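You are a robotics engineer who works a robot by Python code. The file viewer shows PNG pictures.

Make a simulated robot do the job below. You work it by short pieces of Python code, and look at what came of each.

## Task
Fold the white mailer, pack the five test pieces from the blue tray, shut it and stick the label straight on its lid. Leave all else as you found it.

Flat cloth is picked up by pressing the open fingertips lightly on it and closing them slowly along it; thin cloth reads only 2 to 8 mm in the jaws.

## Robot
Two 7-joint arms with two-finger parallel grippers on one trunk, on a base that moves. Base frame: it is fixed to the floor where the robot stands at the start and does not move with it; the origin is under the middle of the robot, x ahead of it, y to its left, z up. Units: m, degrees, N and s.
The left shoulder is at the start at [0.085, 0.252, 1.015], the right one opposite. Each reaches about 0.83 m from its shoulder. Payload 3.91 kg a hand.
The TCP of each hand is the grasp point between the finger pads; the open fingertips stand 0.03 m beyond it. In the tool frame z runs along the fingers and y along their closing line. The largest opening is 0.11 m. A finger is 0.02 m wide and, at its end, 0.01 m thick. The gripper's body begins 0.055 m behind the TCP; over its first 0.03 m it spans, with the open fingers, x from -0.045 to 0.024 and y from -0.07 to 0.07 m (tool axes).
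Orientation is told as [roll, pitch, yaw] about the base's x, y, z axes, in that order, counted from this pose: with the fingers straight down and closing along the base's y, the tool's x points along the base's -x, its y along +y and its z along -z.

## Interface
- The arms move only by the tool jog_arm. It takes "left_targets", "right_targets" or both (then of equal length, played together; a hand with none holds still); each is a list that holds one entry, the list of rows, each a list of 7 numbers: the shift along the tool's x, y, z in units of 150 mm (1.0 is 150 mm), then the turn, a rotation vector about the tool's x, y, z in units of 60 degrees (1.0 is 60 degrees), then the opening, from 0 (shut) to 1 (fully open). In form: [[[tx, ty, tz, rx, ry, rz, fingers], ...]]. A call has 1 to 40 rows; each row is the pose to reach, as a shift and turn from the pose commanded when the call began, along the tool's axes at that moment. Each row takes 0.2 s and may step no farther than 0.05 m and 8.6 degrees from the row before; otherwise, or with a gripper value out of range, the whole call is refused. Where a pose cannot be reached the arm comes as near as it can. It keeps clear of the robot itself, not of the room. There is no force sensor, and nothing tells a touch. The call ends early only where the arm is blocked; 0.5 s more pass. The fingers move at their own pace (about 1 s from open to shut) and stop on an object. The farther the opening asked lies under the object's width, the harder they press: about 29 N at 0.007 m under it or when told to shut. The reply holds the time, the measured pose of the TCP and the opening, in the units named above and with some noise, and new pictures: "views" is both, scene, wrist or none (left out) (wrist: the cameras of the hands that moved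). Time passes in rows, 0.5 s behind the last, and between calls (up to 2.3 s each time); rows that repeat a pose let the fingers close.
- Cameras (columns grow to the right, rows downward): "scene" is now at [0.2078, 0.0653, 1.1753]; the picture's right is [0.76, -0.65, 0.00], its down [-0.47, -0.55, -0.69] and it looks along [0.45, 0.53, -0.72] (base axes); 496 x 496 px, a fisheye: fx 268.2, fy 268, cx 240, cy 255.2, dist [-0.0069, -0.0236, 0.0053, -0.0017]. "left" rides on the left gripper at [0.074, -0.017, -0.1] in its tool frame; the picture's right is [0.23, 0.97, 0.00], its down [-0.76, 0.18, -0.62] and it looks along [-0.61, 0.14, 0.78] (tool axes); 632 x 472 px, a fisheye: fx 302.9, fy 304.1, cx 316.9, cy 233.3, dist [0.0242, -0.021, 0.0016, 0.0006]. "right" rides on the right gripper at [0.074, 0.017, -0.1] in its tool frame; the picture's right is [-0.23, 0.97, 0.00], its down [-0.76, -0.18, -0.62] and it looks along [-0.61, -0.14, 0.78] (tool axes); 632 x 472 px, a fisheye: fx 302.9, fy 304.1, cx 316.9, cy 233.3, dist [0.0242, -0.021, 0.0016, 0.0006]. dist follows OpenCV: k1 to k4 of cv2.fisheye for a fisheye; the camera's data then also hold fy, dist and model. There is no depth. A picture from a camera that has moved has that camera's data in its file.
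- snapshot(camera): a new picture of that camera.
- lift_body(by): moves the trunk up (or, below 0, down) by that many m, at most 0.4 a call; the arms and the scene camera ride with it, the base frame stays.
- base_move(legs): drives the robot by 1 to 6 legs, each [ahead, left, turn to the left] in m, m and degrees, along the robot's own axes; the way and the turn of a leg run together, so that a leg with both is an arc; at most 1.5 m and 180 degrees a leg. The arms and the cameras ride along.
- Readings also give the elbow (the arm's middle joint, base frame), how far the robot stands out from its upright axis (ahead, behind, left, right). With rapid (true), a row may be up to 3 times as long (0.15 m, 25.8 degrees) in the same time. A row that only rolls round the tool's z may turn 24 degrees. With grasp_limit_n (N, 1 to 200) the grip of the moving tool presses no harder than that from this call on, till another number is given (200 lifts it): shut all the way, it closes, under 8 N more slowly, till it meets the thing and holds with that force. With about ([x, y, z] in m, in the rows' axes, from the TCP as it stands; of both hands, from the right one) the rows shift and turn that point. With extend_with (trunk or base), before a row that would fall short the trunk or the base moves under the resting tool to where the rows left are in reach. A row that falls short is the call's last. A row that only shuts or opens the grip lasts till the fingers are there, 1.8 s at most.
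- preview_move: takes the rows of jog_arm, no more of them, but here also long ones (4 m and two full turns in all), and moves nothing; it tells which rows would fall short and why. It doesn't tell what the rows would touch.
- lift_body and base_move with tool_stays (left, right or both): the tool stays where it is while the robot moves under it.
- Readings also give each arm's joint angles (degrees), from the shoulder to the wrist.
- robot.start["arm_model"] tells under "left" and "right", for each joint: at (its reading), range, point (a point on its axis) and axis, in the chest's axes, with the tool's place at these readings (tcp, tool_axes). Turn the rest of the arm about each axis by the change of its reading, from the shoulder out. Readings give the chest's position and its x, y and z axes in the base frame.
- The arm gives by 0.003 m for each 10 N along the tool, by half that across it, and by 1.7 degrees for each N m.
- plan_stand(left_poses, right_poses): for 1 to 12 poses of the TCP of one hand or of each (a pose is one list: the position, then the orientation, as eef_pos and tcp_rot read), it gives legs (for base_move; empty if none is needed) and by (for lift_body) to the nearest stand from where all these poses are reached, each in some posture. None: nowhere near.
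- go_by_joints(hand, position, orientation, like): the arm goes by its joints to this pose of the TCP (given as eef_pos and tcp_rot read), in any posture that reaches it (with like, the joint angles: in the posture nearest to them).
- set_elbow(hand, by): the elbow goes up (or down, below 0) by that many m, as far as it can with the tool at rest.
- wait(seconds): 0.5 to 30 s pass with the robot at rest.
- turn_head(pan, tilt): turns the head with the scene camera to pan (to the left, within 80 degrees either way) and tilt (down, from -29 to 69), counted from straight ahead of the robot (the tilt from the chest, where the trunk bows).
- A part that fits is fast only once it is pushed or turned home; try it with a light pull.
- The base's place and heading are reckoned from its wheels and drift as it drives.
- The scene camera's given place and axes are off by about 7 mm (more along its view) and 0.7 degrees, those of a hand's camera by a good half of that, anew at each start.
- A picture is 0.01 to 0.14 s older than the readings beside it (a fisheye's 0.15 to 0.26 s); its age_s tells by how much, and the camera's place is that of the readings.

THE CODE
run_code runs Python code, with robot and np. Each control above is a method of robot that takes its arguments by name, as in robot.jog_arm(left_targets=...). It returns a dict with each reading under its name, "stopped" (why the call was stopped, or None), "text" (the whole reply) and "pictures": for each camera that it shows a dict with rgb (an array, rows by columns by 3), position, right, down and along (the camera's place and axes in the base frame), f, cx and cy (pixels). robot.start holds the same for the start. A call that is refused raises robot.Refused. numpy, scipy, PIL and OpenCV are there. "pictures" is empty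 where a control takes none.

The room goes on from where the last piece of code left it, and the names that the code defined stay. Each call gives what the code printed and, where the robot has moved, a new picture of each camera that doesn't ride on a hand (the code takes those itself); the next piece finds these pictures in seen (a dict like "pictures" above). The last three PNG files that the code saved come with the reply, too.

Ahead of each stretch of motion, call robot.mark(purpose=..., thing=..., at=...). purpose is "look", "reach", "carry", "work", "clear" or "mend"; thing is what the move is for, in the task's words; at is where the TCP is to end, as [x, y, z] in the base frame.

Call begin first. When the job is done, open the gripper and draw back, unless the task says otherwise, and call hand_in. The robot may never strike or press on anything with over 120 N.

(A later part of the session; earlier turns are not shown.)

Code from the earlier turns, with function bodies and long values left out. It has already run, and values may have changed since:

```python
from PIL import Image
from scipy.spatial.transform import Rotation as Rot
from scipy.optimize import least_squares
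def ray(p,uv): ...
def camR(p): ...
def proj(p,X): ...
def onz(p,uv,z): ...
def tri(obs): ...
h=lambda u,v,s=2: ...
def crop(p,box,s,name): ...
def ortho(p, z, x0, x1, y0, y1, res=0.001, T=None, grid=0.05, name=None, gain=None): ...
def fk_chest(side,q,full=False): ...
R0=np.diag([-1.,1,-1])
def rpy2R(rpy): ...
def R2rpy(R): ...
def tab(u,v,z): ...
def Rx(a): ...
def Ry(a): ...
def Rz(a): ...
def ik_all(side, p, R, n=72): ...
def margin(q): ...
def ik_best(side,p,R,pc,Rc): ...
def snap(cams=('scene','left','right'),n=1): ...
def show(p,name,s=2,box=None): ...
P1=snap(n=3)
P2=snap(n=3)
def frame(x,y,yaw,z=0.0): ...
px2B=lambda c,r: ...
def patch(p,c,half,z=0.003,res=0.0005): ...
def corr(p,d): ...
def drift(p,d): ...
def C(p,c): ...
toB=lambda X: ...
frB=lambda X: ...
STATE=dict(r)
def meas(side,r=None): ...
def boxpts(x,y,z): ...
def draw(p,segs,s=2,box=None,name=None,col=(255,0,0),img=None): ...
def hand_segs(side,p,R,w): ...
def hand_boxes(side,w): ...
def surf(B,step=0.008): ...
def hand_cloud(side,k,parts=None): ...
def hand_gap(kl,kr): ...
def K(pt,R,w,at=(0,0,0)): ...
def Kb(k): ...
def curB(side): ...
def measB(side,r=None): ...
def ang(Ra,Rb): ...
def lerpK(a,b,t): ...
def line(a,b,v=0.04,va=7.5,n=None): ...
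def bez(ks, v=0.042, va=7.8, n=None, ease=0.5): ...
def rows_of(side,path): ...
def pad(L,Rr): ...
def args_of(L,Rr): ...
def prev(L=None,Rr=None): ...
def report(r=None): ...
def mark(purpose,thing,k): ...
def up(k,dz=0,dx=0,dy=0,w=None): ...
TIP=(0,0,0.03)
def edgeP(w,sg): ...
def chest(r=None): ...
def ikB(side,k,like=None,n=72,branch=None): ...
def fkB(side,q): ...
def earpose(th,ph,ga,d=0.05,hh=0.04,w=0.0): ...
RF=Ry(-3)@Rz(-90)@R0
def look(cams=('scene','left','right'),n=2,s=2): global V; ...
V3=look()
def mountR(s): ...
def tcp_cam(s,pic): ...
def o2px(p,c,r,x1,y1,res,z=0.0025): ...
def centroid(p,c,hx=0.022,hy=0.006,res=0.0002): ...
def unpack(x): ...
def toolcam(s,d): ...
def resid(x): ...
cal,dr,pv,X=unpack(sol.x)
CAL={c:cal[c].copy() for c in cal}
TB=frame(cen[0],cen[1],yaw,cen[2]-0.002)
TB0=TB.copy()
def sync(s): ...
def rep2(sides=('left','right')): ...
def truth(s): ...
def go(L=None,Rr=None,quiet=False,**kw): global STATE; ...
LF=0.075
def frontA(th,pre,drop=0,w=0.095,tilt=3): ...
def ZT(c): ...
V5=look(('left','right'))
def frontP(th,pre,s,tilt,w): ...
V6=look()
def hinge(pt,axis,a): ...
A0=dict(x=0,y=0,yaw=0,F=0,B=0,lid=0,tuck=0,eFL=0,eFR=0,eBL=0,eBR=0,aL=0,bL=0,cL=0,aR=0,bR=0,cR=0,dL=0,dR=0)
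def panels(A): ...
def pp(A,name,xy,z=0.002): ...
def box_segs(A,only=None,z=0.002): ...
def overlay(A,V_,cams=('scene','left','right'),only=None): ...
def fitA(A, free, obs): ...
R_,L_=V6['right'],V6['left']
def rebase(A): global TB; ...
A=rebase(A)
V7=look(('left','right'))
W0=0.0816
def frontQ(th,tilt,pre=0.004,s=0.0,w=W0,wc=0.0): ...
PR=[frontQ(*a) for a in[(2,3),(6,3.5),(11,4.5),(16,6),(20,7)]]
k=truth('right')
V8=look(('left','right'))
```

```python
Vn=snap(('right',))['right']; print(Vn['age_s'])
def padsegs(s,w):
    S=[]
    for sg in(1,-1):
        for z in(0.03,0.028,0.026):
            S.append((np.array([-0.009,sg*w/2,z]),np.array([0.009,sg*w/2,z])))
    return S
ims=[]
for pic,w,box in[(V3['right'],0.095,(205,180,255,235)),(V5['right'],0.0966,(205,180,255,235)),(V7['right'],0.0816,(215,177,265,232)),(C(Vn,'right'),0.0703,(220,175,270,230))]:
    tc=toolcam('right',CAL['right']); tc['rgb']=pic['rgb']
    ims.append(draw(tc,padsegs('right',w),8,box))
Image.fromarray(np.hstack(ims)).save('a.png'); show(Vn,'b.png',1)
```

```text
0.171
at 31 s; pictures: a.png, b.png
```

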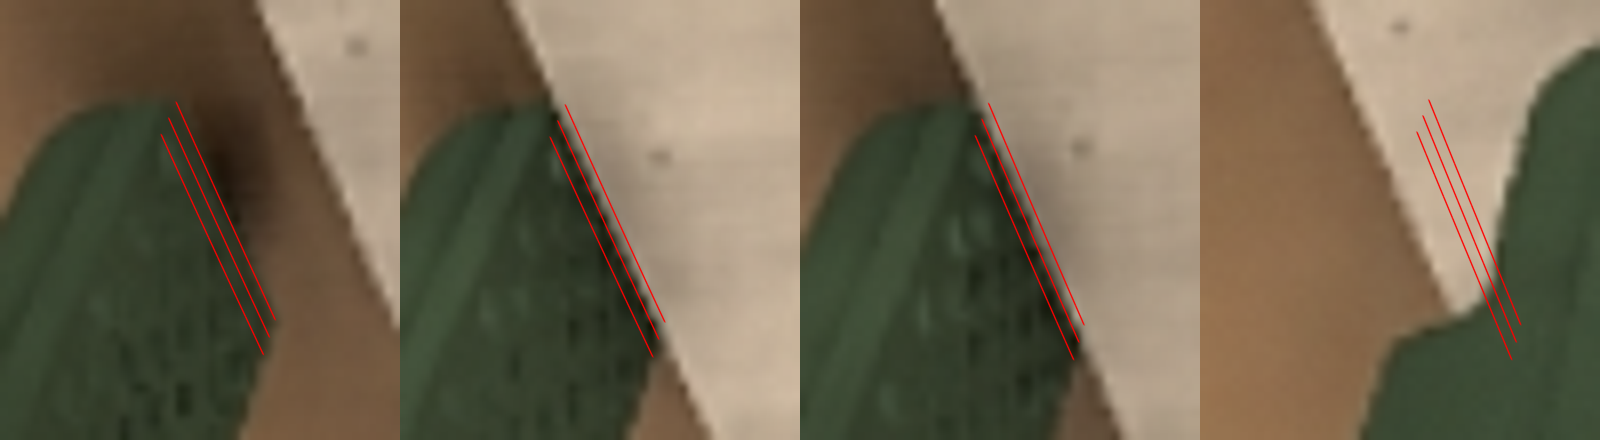

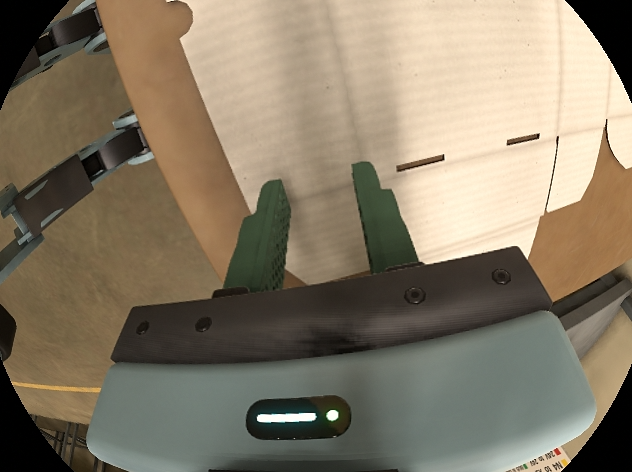

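```python
toB0=lambda X:(np.array(X)-TB0[:3,3])@TB0[:3,:3]
s1=drift(C(P1['scene'],'scene'),dr); s3=C(V3['raw']['scene'],'scene'); r1=drift(C(P1['right'],'right'),dr); r2=C(P2['right'],'right'); l1=drift(C(P1['left'],'left'),dr)
x,e=tri([(s1,(435.5,392)),(s3,h(910,843)),(r2,h(80,290))]); print('neighbour corner',toB0(x),e)
x,e=tri([(s1,(389,370)),(s3,h(824,880)),(r2,h(161,231))]); print('table corner',toB0(x),e)
ortho(s3,0.0,-0.35,0.65,-0.9,0.1,res=0.001,T=TB0,name='a.png')
ortho(r2,0.0,-0.35,0.65,-0.9,0.1,res=0.001,T=TB0,name='b.png')
show(P1['right'],'c.png',2)
```

```text
neighbour corner [-0.191  -0.5446 -0.0166] [array([ 1., -1.]), array([ 0.6, -0.2]), array([ 1.2, -1.9])]
table corner [-0.1907 -0.3834 -0.0023] [array([-0.6,  0.4]), array([ 0.6, -1.2]), array([-0. , -0.8])]
at 31 s; pictures: a.png, b.png, c.png
```

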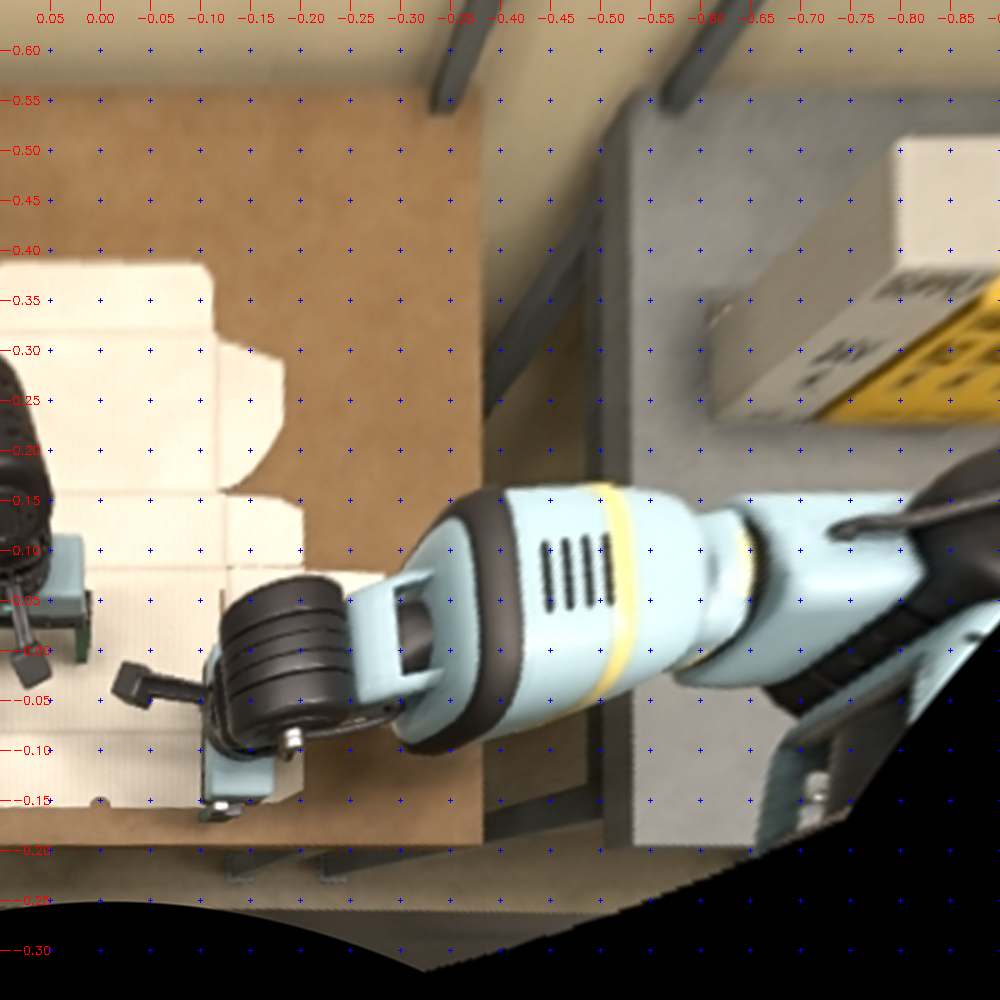

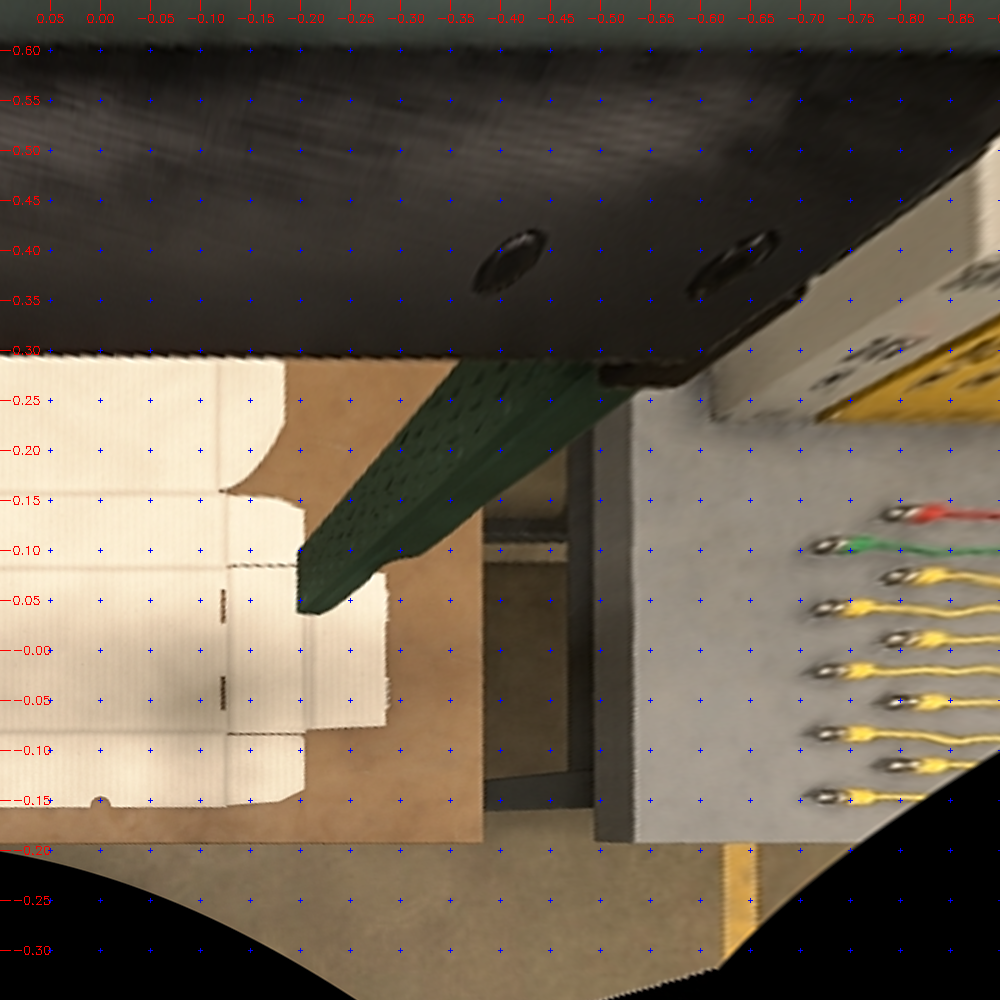

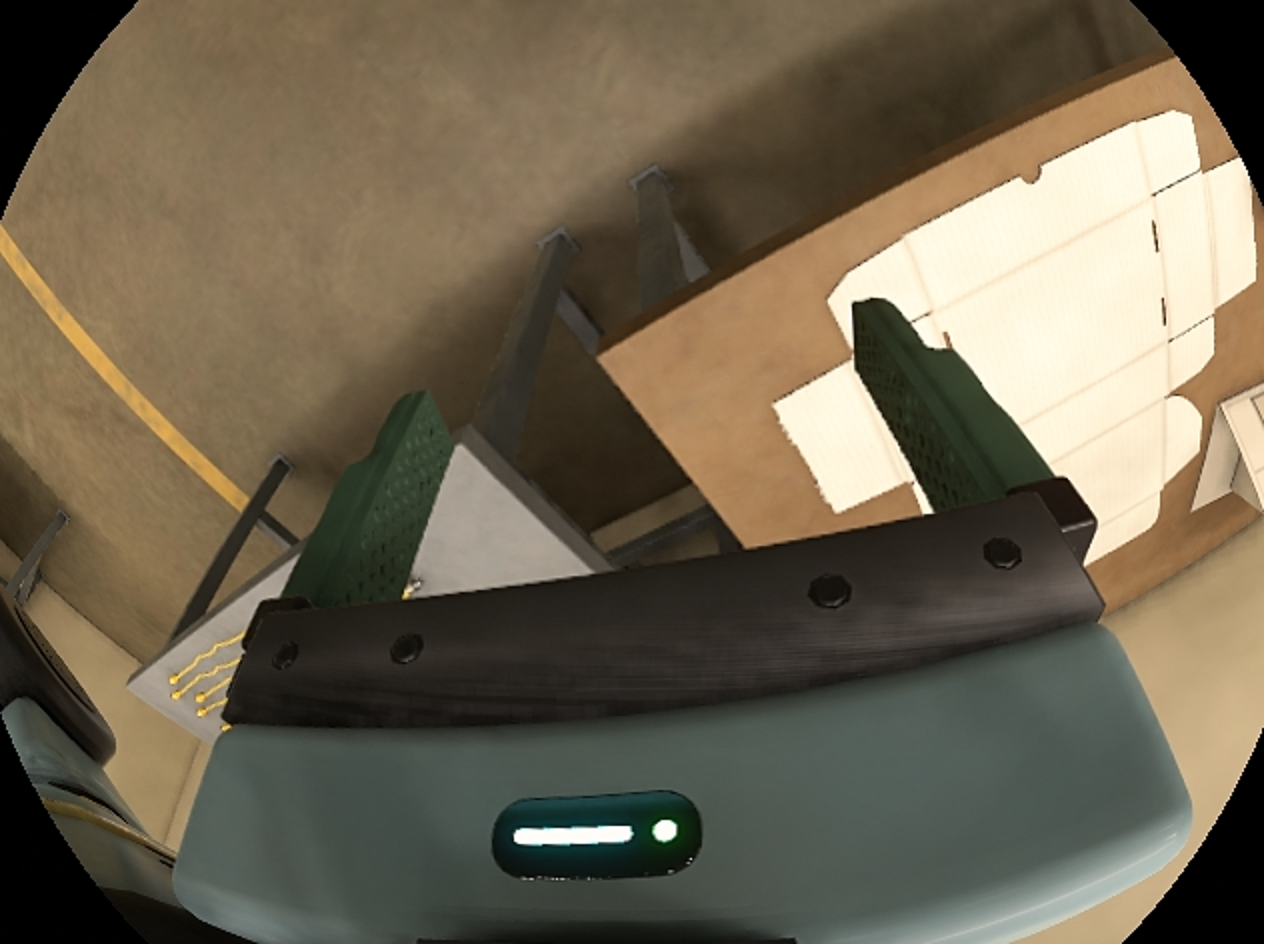

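```python
TBsave=TB.copy()
def earpose(th,ph,ga,d=0.045,hh=0.04,w=0.0,fb=1,s=-1,off=0.0):
    # fb=+1 back, -1 front ; s=-1 right, +1 left ; TCP lies d along the ear and hh up the wall
    t,f,g=np.radians([th,ph,ga]); ew=np.array([fb*np.cos(t),0,np.sin(t)]); nw=np.array([-fb*np.sin(t),0,np.cos(t)]); o=np.array([0,s*1.,0])
    ee=o*np.cos(f)+nw*np.sin(f); ne=nw*np.cos(f)-o*np.sin(f)
    z=-(ee*np.cos(g)+ew*np.sin(g)); x=ew*np.cos(g)-ee*np.sin(g); y=np.cross(z,x)
    return (np.array([fb*0.0815,s*0.1253,0.001])+ew*hh+ee*d+ne*off,np.stack([x,y,z],1),w)
def lowest(side,k):
    return {n:round(float((B@k[1].T+k[0])[:,2].min()),3) for n,B in hand_boxes(side,k[2]).items() if n in('body','cam','wrist','f+tip','f-tip')}
TB=TB0@frame(-0.08,-0.222,0)
print('hold',ikB('left',K([-0.008,0.065,0],R0,0.09,TIP)))
for fb in(1,-1):
  for a in [(0,40,20),(30,35,20),(60,20,20),(90,0,20),(120,0,20),(90,0,60)]:
    k=earpose(*a,d=0.062,hh=0.045,fb=fb); print(fb,a,ikB('right',k,branch=1),lowest('right',k))
for nm,k in [('side',K([0,-0.28,0.0],Rx(45)@R0,0.05,TIP)),('side180',K([0,-0.28,0.0],Rx(45)@Rz(180)@R0,0.05,TIP)),('roll',K([0,-0.1,0.1],R0,0.1,TIP)),('hold',K([0,-0.06,0],R0,0.1,TIP))]:
    print(nm,ikB('right',k,branch=1))
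TB=TBsave.copy()
```

```text
hold (11, array([ 91., -12., -89.,  79.,  66., -92.,  91.]), array([-0.03,  0.37,  0.22]))
1 (0, 40, 20) (20, array([ 106.,   44., -122.,   41.,  -22.,   95.,  -27.]), array([-0.08, -0.24,  0.3 ])) {'f+tip': 0.013, 'f-tip': 0.021, 'body': 0.015, 'wrist': 0.088, 'cam': 0.05}
1 (30, 35, 20) (43, array([ 97.,  66., -96.,  72., -36.,  72., -39.]), array([-0.17, -0.32,  0.3 ])) {'f+tip': 0.025, 'f-tip': 0.032, 'body': 0.026, 'wrist': 0.106, 'cam': 0.11}
1 (60, 20, 20) (46, array([ 91.,  70., -96.,  73., -20.,  69., -82.]), array([-0.2 , -0.33,  0.29])) {'f+tip': 0.025, 'f-tip': 0.029, 'body': 0.009, 'wrist': 0.065, 'cam': 0.129}
1 (90, 0, 20) (33, array([  95.,   64., -106.,   61.,  -10.,   82., -124.]), array([-0.17, -0.32,  0.28])) {'f+tip': 0.026, 'f-tip': 0.026, 'body': 0.023, 'wrist': 0.056, 'cam': 0.137}
1 (120, 0, 20) (35, array([  41.,   63.,  -30.,   73.,  -37.,   78., -137.]), array([-0.26, -0.32,  0.2 ])) {'f+tip': 0.023, 'f-tip': 0.018, 'body': -0.015, 'wrist': 0.027, 'cam': 0.124}
1 (90, 0, 60) (50, array([ 97.,  72., -91.,  89., -64.,  65., -85.]), array([-0.2 , -0.34,  0.31])) {'f+tip': 0.015, 'f-tip': 0.015, 'body': 0.071, 'wrist': 0.154, 'cam': 0.163}
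-1 (0, 40, 20) (23, array([-12., 121., -42., 121.,  49.,  45.,  72.]), array([-0.22, -0.33,  0.46])) {'f+tip': 0.021, 'f-tip': 0.013, 'body': 0.015, 'wrist': 0.088, 'cam': 0.078}
-1 (30, 35, 20) (29, array([ -7., 118., -30., 113.,   6.,  46., 143.]), array([-0.23, -0.33,  0.46])) {'f+tip': 0.032, 'f-tip': 0.025, 'body': 0.026, 'wrist': 0.106, 'cam': 0.14}
-1 (60, 20, 20) (30, array([  -5.,   73.,    7.,   98.,  -45.,   82., -142.]), array([-0.35, -0.35,  0.26])) {'f+tip': 0.029, 'f-tip': 0.025, 'body': 0.009, 'wrist': 0.065, 'cam': 0.148}
-1 (90, 0, 20) (43, array([   6.,   87.,  -22.,   94.,  -19.,   72., -128.]), array([-0.31, -0.36,  0.31])) {'f+tip': 0.026, 'f-tip': 0.026, 'body': 0.023, 'wrist': 0.056, 'cam': 0.137}
-1 (120, 0, 20) (32, array([  86.,   80., -104.,   83.,  -18.,   83., -101.]), array([-0.25, -0.35,  0.3 ])) {'f+tip': 0.018, 'f-tip': 0.023, 'body': -0.015, 'wrist': 0.027, 'cam': 0.104}
-1 (90, 0, 60) (25, array([  -2.,  119.,  -25.,  119.,  -25.,   30., -117.]), array([-0.23, -0.33,  0.48])) {'f+tip': 0.015, 'f-tip': 0.015, 'body': 0.071, 'wrist': 0.154, 'cam': 0.163}
side (26, array([ 108.,   79., -120.,   71.,  -32.,   74.,  146.]), array([-0.24, -0.35,  0.33]))
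side180 (40, array([  94.,   80., -101.,   71.,  -36.,   75.,  -31.]), array([-0.25, -0.35,  0.32]))
roll (16, array([ -15.,  128.,   22.,  128.,  -81.,   54., -125.]), array([-0.17, -0.29,  0.5 ]))
hold (20, array([ 121.,   59., -123.,  124., -104.,   65., -113.]), array([-0.13, -0.3 ,  0.35]))
at 31 s; pictures: none, as the robot has not moved
```

```python
R_,L_=V8['right'],V8['left']
A=fitA(A,['x','y','yaw'],[(R_,'base',(.0433,-.1222),h(1047,278)),(R_,'base',(.0835,-.126),h(1117,273)),(R_,'base',(-.0835,-.126),h(728,368)),(R_,'F',(-.1567,-.0105),h(361,76)),
  (L_,'base',(-.0433,.1222),h(886,307)),(L_,'base',(.0433,.1222),h(773,545)),(L_,'base',(.0433,-.1222),h(100,433)),(L_,'base',(-.0433,-.1222),h(45,206))])
A=rebase(A); A['F']=0
rel=np.linalg.inv(TB0)@TB; print('now in table frame',rel[:2,3],np.degrees(np.arctan2(rel[1,0],rel[0,0])))
def drag(side,Tnew,n,dz=0.0035):
    # hand keeps its place on the blank while the blank goes from TB to Tnew ; poses in the present frame
    D=np.linalg.inv(TB)@Tnew; c=curB(side); e=(D[:3,:3]@c[0]+D[:3,3],D[:3,:3]@c[1],c[2])
    s=np.linspace(0,1,n+1)[1:]; s=0.5*s+0.5*(3*s**2-2*s**3)
    return [up(lerpK(c,e,t),dz) for t in s],e,D
def inF(D,k): return (D[:3,:3]@k[0]+D[:3,3],D[:3,:3]@k[1],k[2])
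T1=TB0@frame(-0.066,-0.222,0)
PL,eL,D=drag('left',T1,9); PL=[up(curB('left'),0.0035)]+PL+[eL]
def frontS(th,tilt,s,w,pre=0.0,Y=-0.10,dz=0,side=40):
    t=np.radians(th)
    return K([-0.0815-0.0752*np.cos(t)+pre,Y,0.001+0.0752*np.sin(t)+dz],Ry(-tilt)@Rx(side)@Rz(-90)@R0,w,(0,-w/2,0.03-s))
kH=inF(D,frontS(0,30,0.02,0.06,pre=-0.022,dz=0.035))
c=curB('right'); c=(c[0],c[1],0.06)
PR=bez([c,up(c,0.04,0,-0.12),up(kH,0.03,0.02,0.0),kH],n=10)
prev(PL,PR)
```

```text
{'x': 0.0016, 'y': 0.0005, 'yaw': 0.7959} res [ 2.3 -0.9  1.2 -1.1  1.1 -1.3 -0.6 -2.7 -1.4 -2.7 -1.1  0.2 -2.2 -0.5 -2.5 -1.3]
now in table frame [0.0044 0.0011] 2.1631944418398357
rows 11 min hand gap 0.067 at 0
right hand would fall short: row 4, 5, 6, 7, 8, 9, 10, 11 (row 4: joint 4 at its end (1 is at the shoulder); short by 0.022 m and 4.0 degrees; another posture of the arm reaches the last pose; with extend_with the robot looks for a place from which the rows are in reach)
at 33 s; pictures: scene
```

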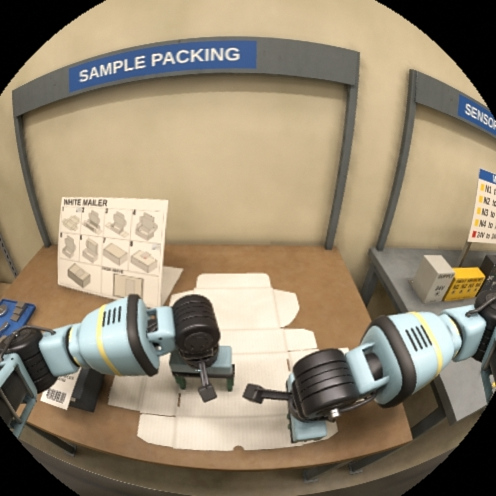

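```python
def wristD(side,k):
    pc,Rc=chest(); p,R,w=Kb(k); S=Rc@np.array([0.02,0.252 if side=='left' else -0.252,0])+pc; return np.linalg.norm(p-0.19*R[:,2]-S)
kH=inF(D,frontS(0,25,0.02,0.06,pre=-0.02,dz=0.03,side=45))
Rm=D[:3,:3]@Rx(30)@Rz(-90)@R0
PR=bez([c,(c[0]+[0.03,-0.10,0.02],lerpK(c,(c[0],Rm,0),0.5)[1],0.06),(kH[0]+[0.09,-0.02,0.02],D[:3,:3]@Rx(45)@Rz(-90)@R0,0.06),kH],n=11)
print([round(wristD('right',k),3) for k in PR],[round(lowest('right',k)['f-tip'],3) for k in PR])
prev(PL,PR)
FW=[inF(D,frontS(*a,side=45)) for a in[(-6,25,.02,.06,-0.012),(0,25,.02,.06),(20,25,.02,.06),(45,20,.025,.05),(70,10,.035,.02),(90,0,.04,.0),(115,-25,.04,0)]]
for k in FW: print(round(wristD('right',k),3),ikB('right',k,branch=1),lowest('right',k))
print(robot.preview_move(**args_of(None,PR+FW))['text'])
```

```text
[np.float64(0.321), np.float64(0.314), np.float64(0.31), np.float64(0.31), np.float64(0.313), np.float64(0.318), np.float64(0.323), np.float64(0.323), np.float64(0.319), np.float64(0.312), np.float64(0.308)] [0.031, 0.035, 0.037, 0.037, 0.037, 0.034, 0.03, 0.024, 0.016, 0.01, 0.008]
rows 11 min hand gap 0.067 at 0
every row is in reach
0.335 (16, array([  -7.,   18.,   35.,  128.,  -98.,   94., -107.]), array([-0.57, -0.35,  0.08])) {'f+tip': -0.001, 'f-tip': -0.03, 'body': -0.011, 'wrist': 0.062, 'cam': 0.122}
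0.335 (16, array([  -5.,   19.,   35.,  128.,  -98.,   95., -104.]), array([-0.56, -0.35,  0.07])) {'f+tip': 0.007, 'f-tip': -0.022, 'body': -0.003, 'wrist': 0.069, 'cam': 0.13}
0.321 (13, array([  -3.,   19.,   37.,  131.,  -96.,   98., -100.]), array([-0.55, -0.36,  0.07])) {'f+tip': 0.033, 'f-tip': 0.003, 'body': 0.023, 'wrist': 0.095, 'cam': 0.156}
0.319 (13, array([124.,  -1., 132., 131.,  94.,  99., 132.]), array([-0.09, -0.27,  0.38])) {'f+tip': 0.048, 'f-tip': 0.027, 'body': 0.049, 'wrist': 0.121, 'cam': 0.18}
0.334 (16, array([125.,  -7., 130., 128.,  91.,  96., 147.]), array([-0.09, -0.23,  0.39])) {'f+tip': 0.044, 'f-tip': 0.039, 'body': 0.065, 'wrist': 0.136, 'cam': 0.19}
0.358 (21, array([ -13.,  122.,  -12.,  123.,    0.,   30., -133.]), array([-0.3 , -0.53,  0.47])) {'f+tip': 0.041, 'f-tip': 0.041, 'body': 0.076, 'wrist': 0.144, 'cam': 0.186}
0.431 (37, array([ 105.,   77., -108.,  107.,  -46.,   67.,  -72.]), array([-0.33, -0.56,  0.33])) {'f+tip': 0.033, 'f-tip': 0.037, 'body': 0.04, 'wrist': 0.112, 'cam': 0.156}
every row is in reach
at 33 s; pictures: scene
```

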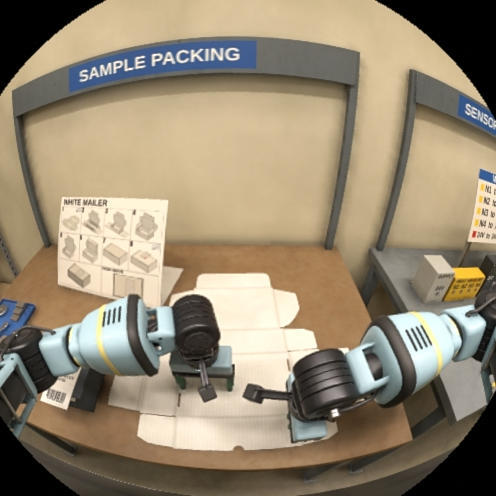

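```python
mark("carry","white mailer",PL[-1])
r=go(PL,PR,grasp_limit_n=200); TB=T1.copy()
V9=look(); overlay(A,V9); print(toB(STATE['right_elbow']),toB(STATE['left_elbow']))
```

```text
STOPPED stopped in row 7 (left hand): the arm was blocked; the commanded pose is now the measured one
t: 34.6
left_eef_pos: [0.5288, 0.3435, 0.8337]
left_tcp_rot: [0.1, -0.3, 19.7]
left_width: 0.0898
left_joint angles: [87.3, 8.9, -79.9, 95.4, 62.4, -97.3, 81.9]
left_elbow: [0.3598, 0.602, 0.9972]
right_eef_pos: [0.5385, 0.1061, 0.8705]
right_tcp_rot: [6.1, 26.5, -66.9]
right_width: 0.0596
right_joint angles: [99.9, 78.0, -96.8, 133.0, -94.9, 51.7, -40.1]
right_elbow: [0.4621, -0.2604, 1.1214]
left joints allow a turn about the tool's z of: [260.0, -100.0]
right joints allow a turn about the tool's z of: [210.0, -130.0]
trunk travel left (down, up): [-0.414, 0.101]
robot x, y, heading: [0.1215, 0.2211, 20.3]
stands out: [0.47, 0.285, 0.332, 0.639]
chest position: [0.1603, 0.236, 1.1589]
chest axes: [[0.8481, 0.3102, -0.4296], [-0.3435, 0.9391, -0.0001], [0.4034, 0.1477, 0.903]]
head pan, tilt: [0.0, 35.1]
stopped in row 7 (left hand): the arm was blocked; the commanded pose is now the measured one
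t 34.6 q L [87.3, 8.9, -79.9, 95.4, 62.4, -97.3, 81.9] R [99.9, 78.0, -96.8, 133.0, -94.9, 51.7, -40.1]
left true [-0.0435 -0.0288  0.0316] true-cmd mm [ 44.8 125.6   7.8] rot [ 0.12 -0.24  1.18] w 0.0898
right true [-0.1261 -0.2525  0.0706] true-cmd mm [109.1  69.   20.5] rot [-16.96  20.11  -4.85] w 0.0596
[-0.2476 -0.3492  0.3232] [-0.0394  0.4939  0.199 ]
at 35 s; pictures: scene, scene.png, left.png, right.png
```

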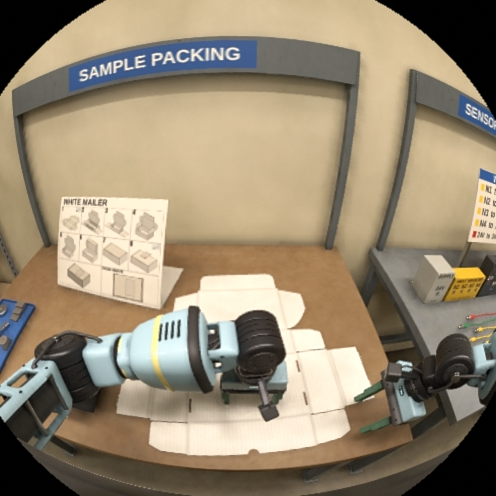

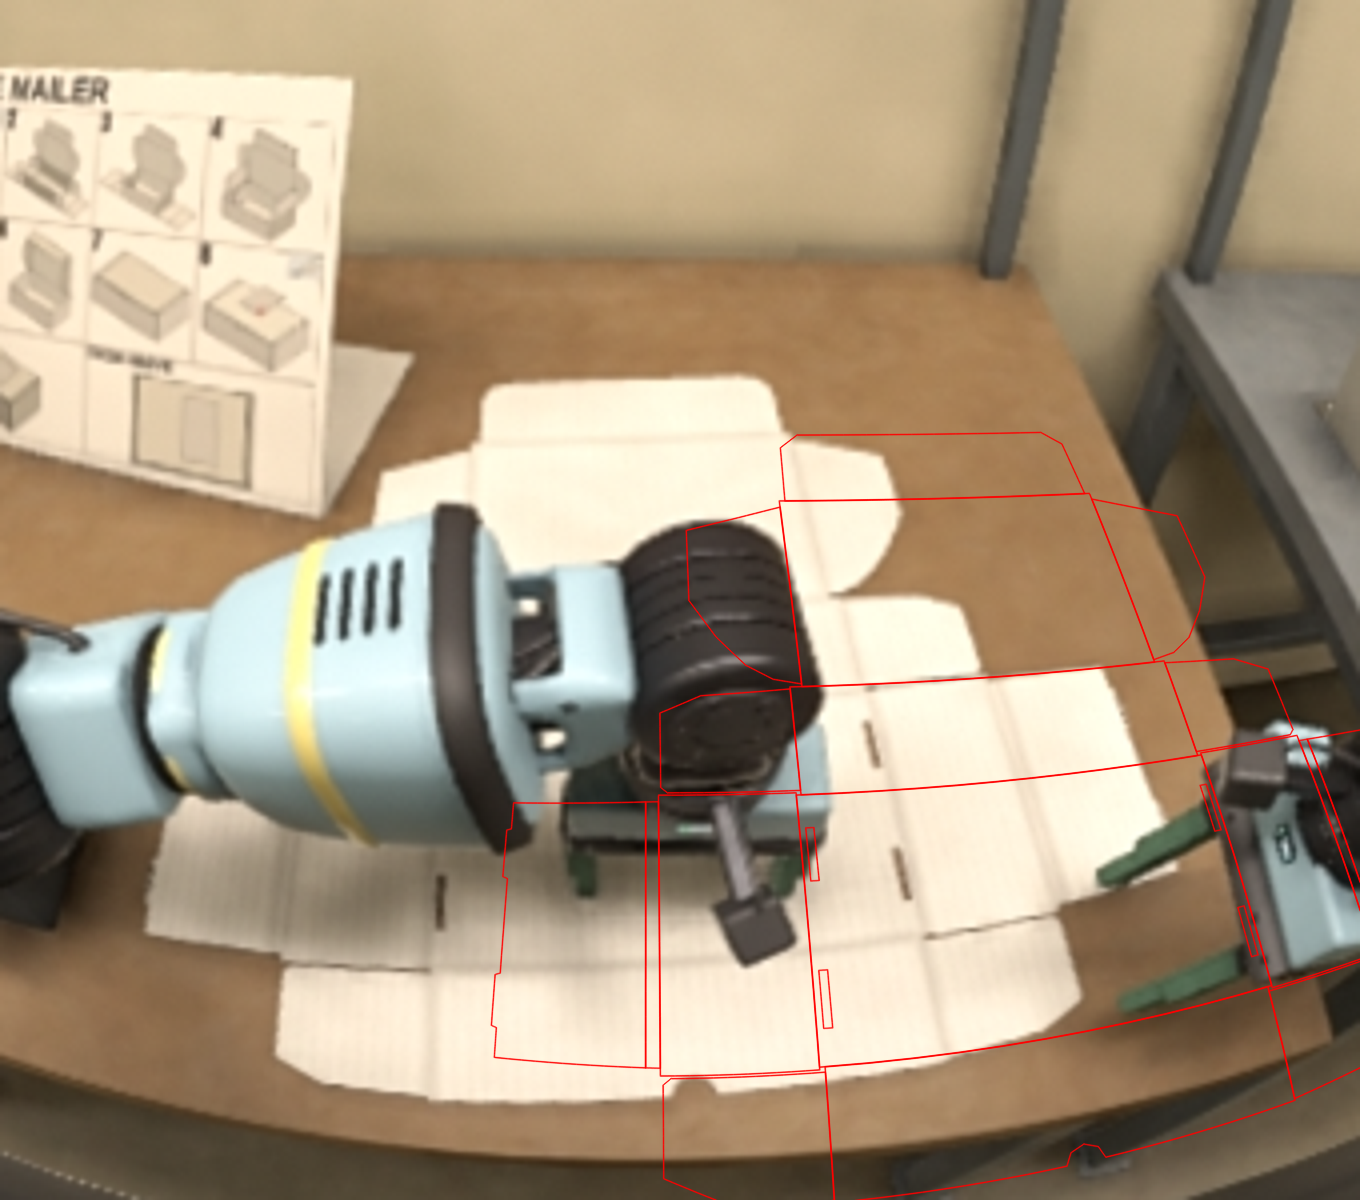

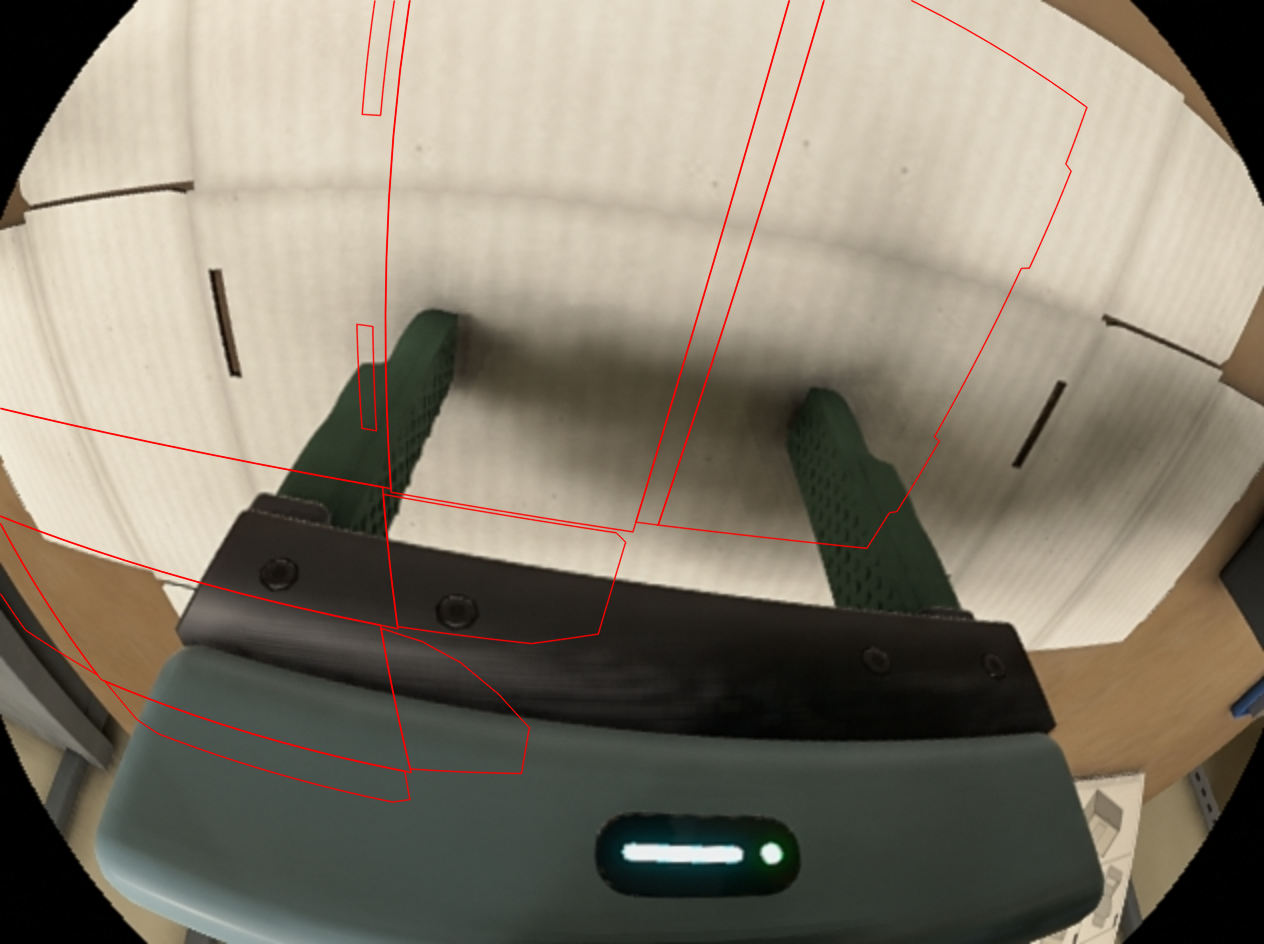

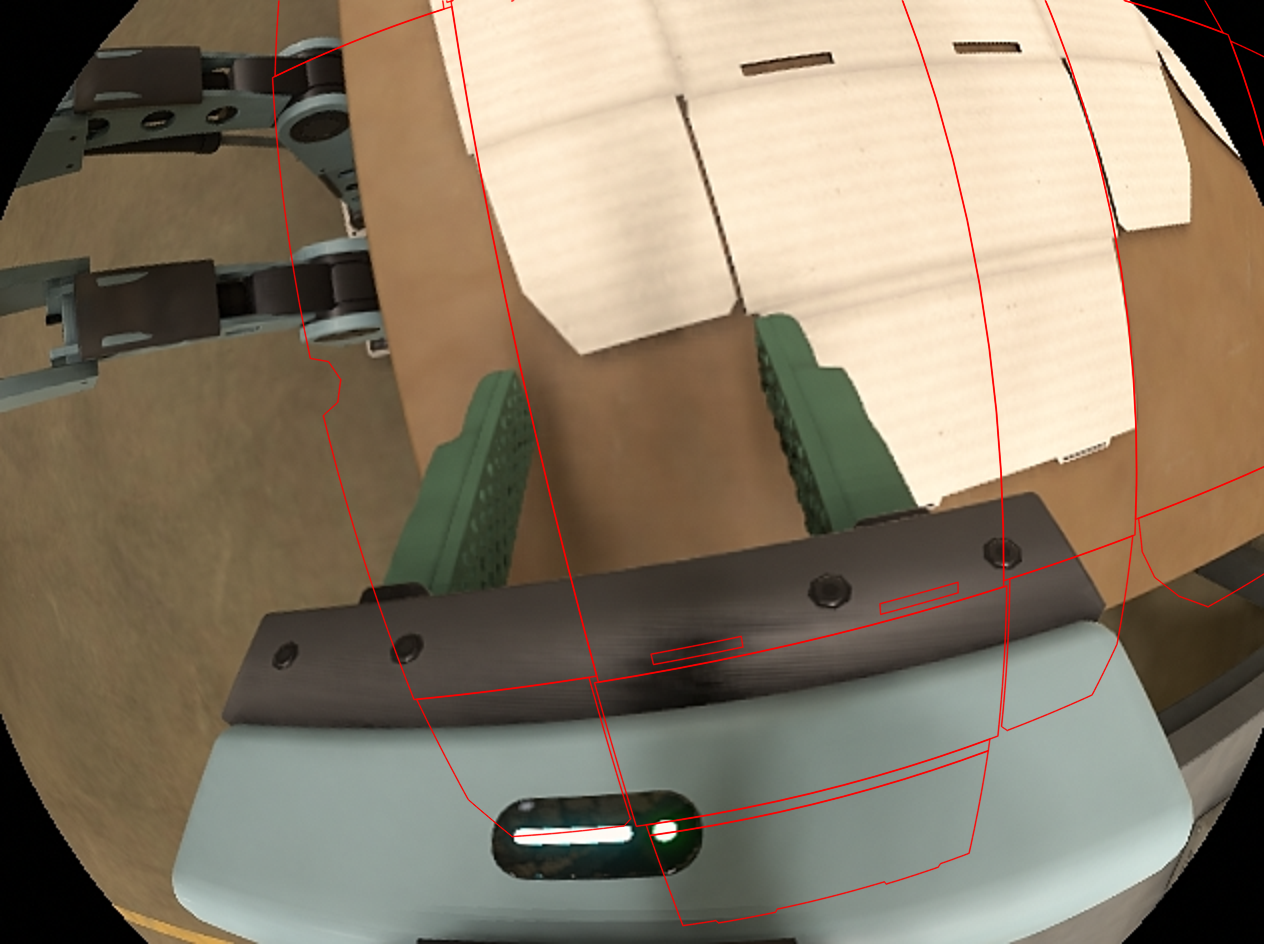

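```python
TB=TBsave.copy(); sync('left'); sync('right')
R_,L_=V9['right'],V9['left']
A=fitA(A,['x','y','yaw'],[(R_,'base',(.0433,-.1222),h(987,47)),(R_,'base',(-.0433,-.1222),h(787,63)),(R_,'base',(-.0835,-.126),h(681,96)),(R_,'eFR',(-.139,-.2032),h(582,354)),
  (L_,'base',(-.0433,.1222),h(1039,424)),(L_,'base',(-.0433,-.1222),h(225,323)),(L_,'base',(-.0835,-.126),h(193,186)),(L_,'base',(-.0835,.126),h(1104,319))])
A=rebase(A)
def tablepose():
    rel=np.linalg.inv(TB0)@TB; print('box in table frame',rel[:2,3],round(np.degrees(np.arctan2(rel[1,0],rel[0,0])),2))
tablepose(); rep2(); overlay(A,V9,('scene',))
```

```text
{'x': -0.0036, 'y': -0.0215, 'yaw': 2.2699} res [ 2.8 -1.   2.9 -2.1  1.5 -4.   0.5 -2.  -0.2  0.4 -2.8 -2.2 -2.4 -3.5 -0.6 -1.2]
box in table frame [-0.0002 -0.021 ] 3.64
left true [-0.0382 -0.006   0.0316] true-cmd mm [ 0.  0. -0.] rot [-0.  0.  0.] w 0.0898
right true [-0.1266 -0.2274  0.0706] true-cmd mm [ 0. -0.  0.] rot [ 0. -0.  0.] w 0.0596
at 35 s; pictures: scene.png
```

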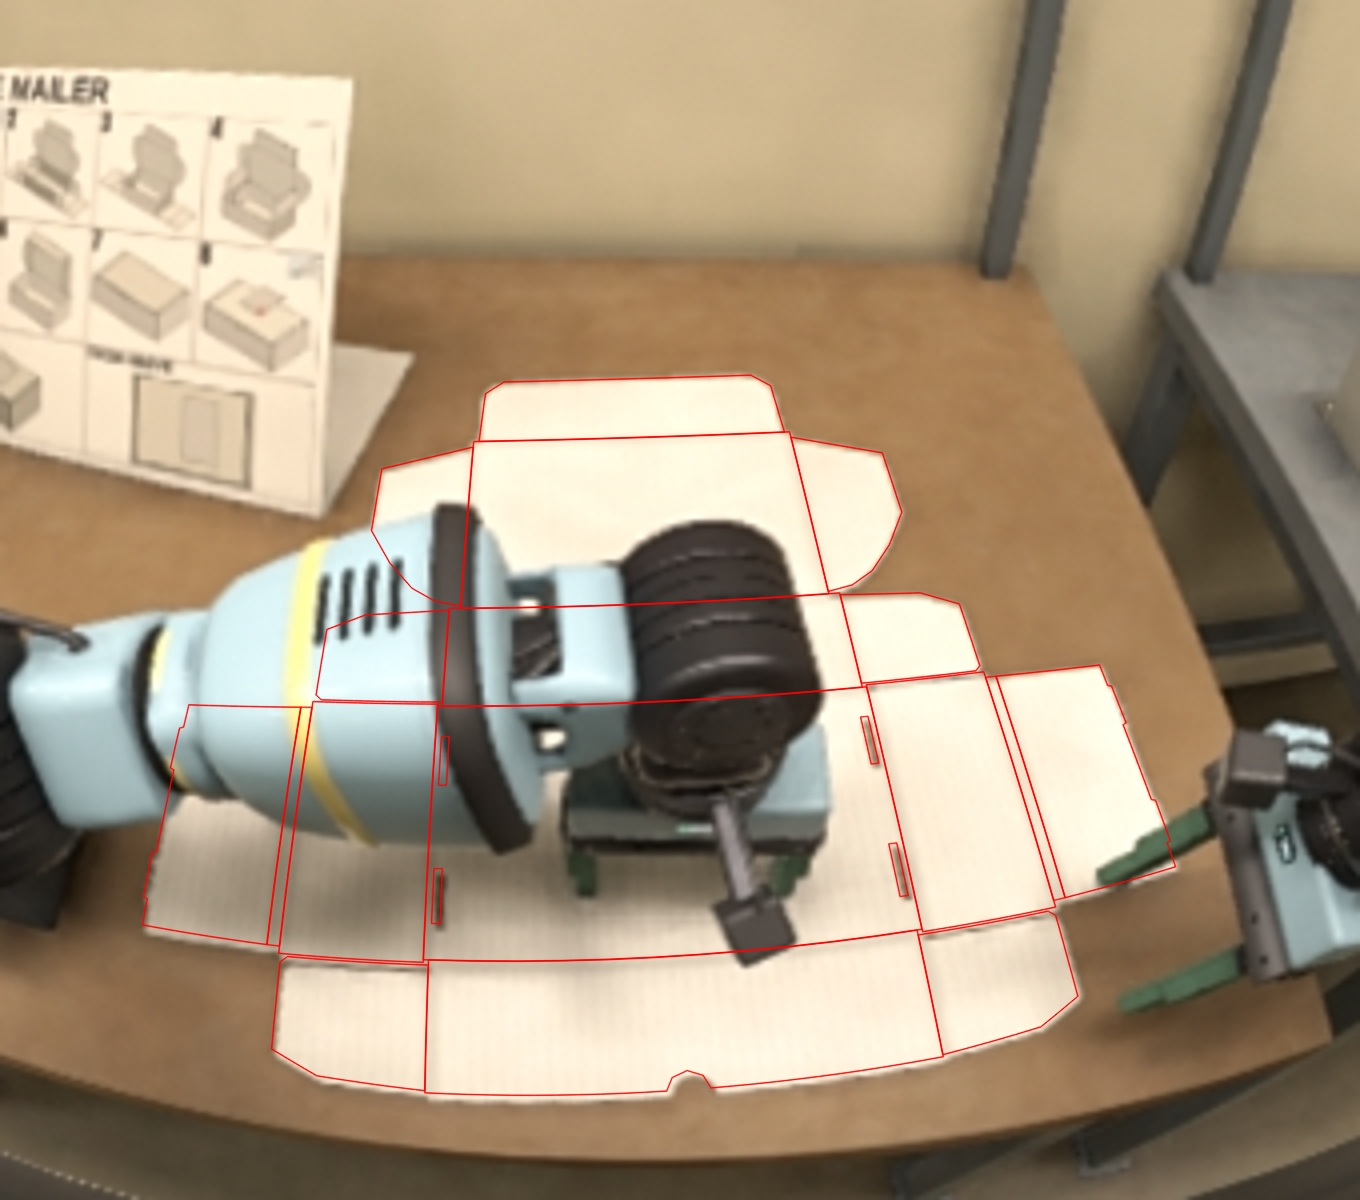

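```python
T1=TB0@frame(-0.053,-0.226,-4.4); D=np.linalg.inv(TB)@T1
RY=Rz(-90)@R0
kP=K([0.1125,0.222,0.008],RY,0.033,TIP)
c=curB('left')
PL=bez([c,up(c,0.035,0.0,0.01),up(kP,0.04),kP],n=13)
kH=inF(D,frontS(0,25,0.02,0.06,pre=-0.02,dz=0.038,side=45))
c=curB('right')
PR=bez([c,(c[0]+[-0.01,-0.06,0.0],D[:3,:3]@Rx(42)@Ry(-5)@RY,0.06),kH],n=8)
print([round(wristD('right',k),3) for k in PR],[round(lowest('right',k)['f-tip'],3) for k in PR],[round(lowest('left',k)['f-tip'],3) for k in PL])
prev(PL,PR)
mark("reach","white mailer",kP)
r=go(PL,PR); V10=look(); overlay(A,V10)
```

```text
[np.float64(0.317), np.float64(0.32), np.float64(0.318), np.float64(0.313), np.float64(0.306), np.float64(0.298), np.float64(0.293), np.float64(0.291)] [0.036, 0.035, 0.033, 0.029, 0.025, 0.021, 0.017, 0.016] [0.016, 0.022, 0.026, 0.029, 0.031, 0.033, 0.033, 0.033, 0.032, 0.03, 0.025, 0.018, 0.008]
rows 13 min hand gap 0.174 at 0
every row is in reach
t 38.1 q L [96.6, 35.6, -82.2, 84.4, 75.2, -85.2, -37.4] R [96.4, 109.5, -117.4, 137.7, -57.4, 21.8, -115.1]
left true [0.1109 0.222  0.0357] true-cmd mm [-1.6 -0.  -2.3] rot [-0.13  0.04 -0.06] w 0.033
right true [-0.2328 -0.2865  0.058 ] true-cmd mm [-1.1 -0.5 -0.1] rot [-0.38 -0.02  0.07] w 0.0596
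at 38 s; pictures: scene, scene.png, left.png, right.png
```

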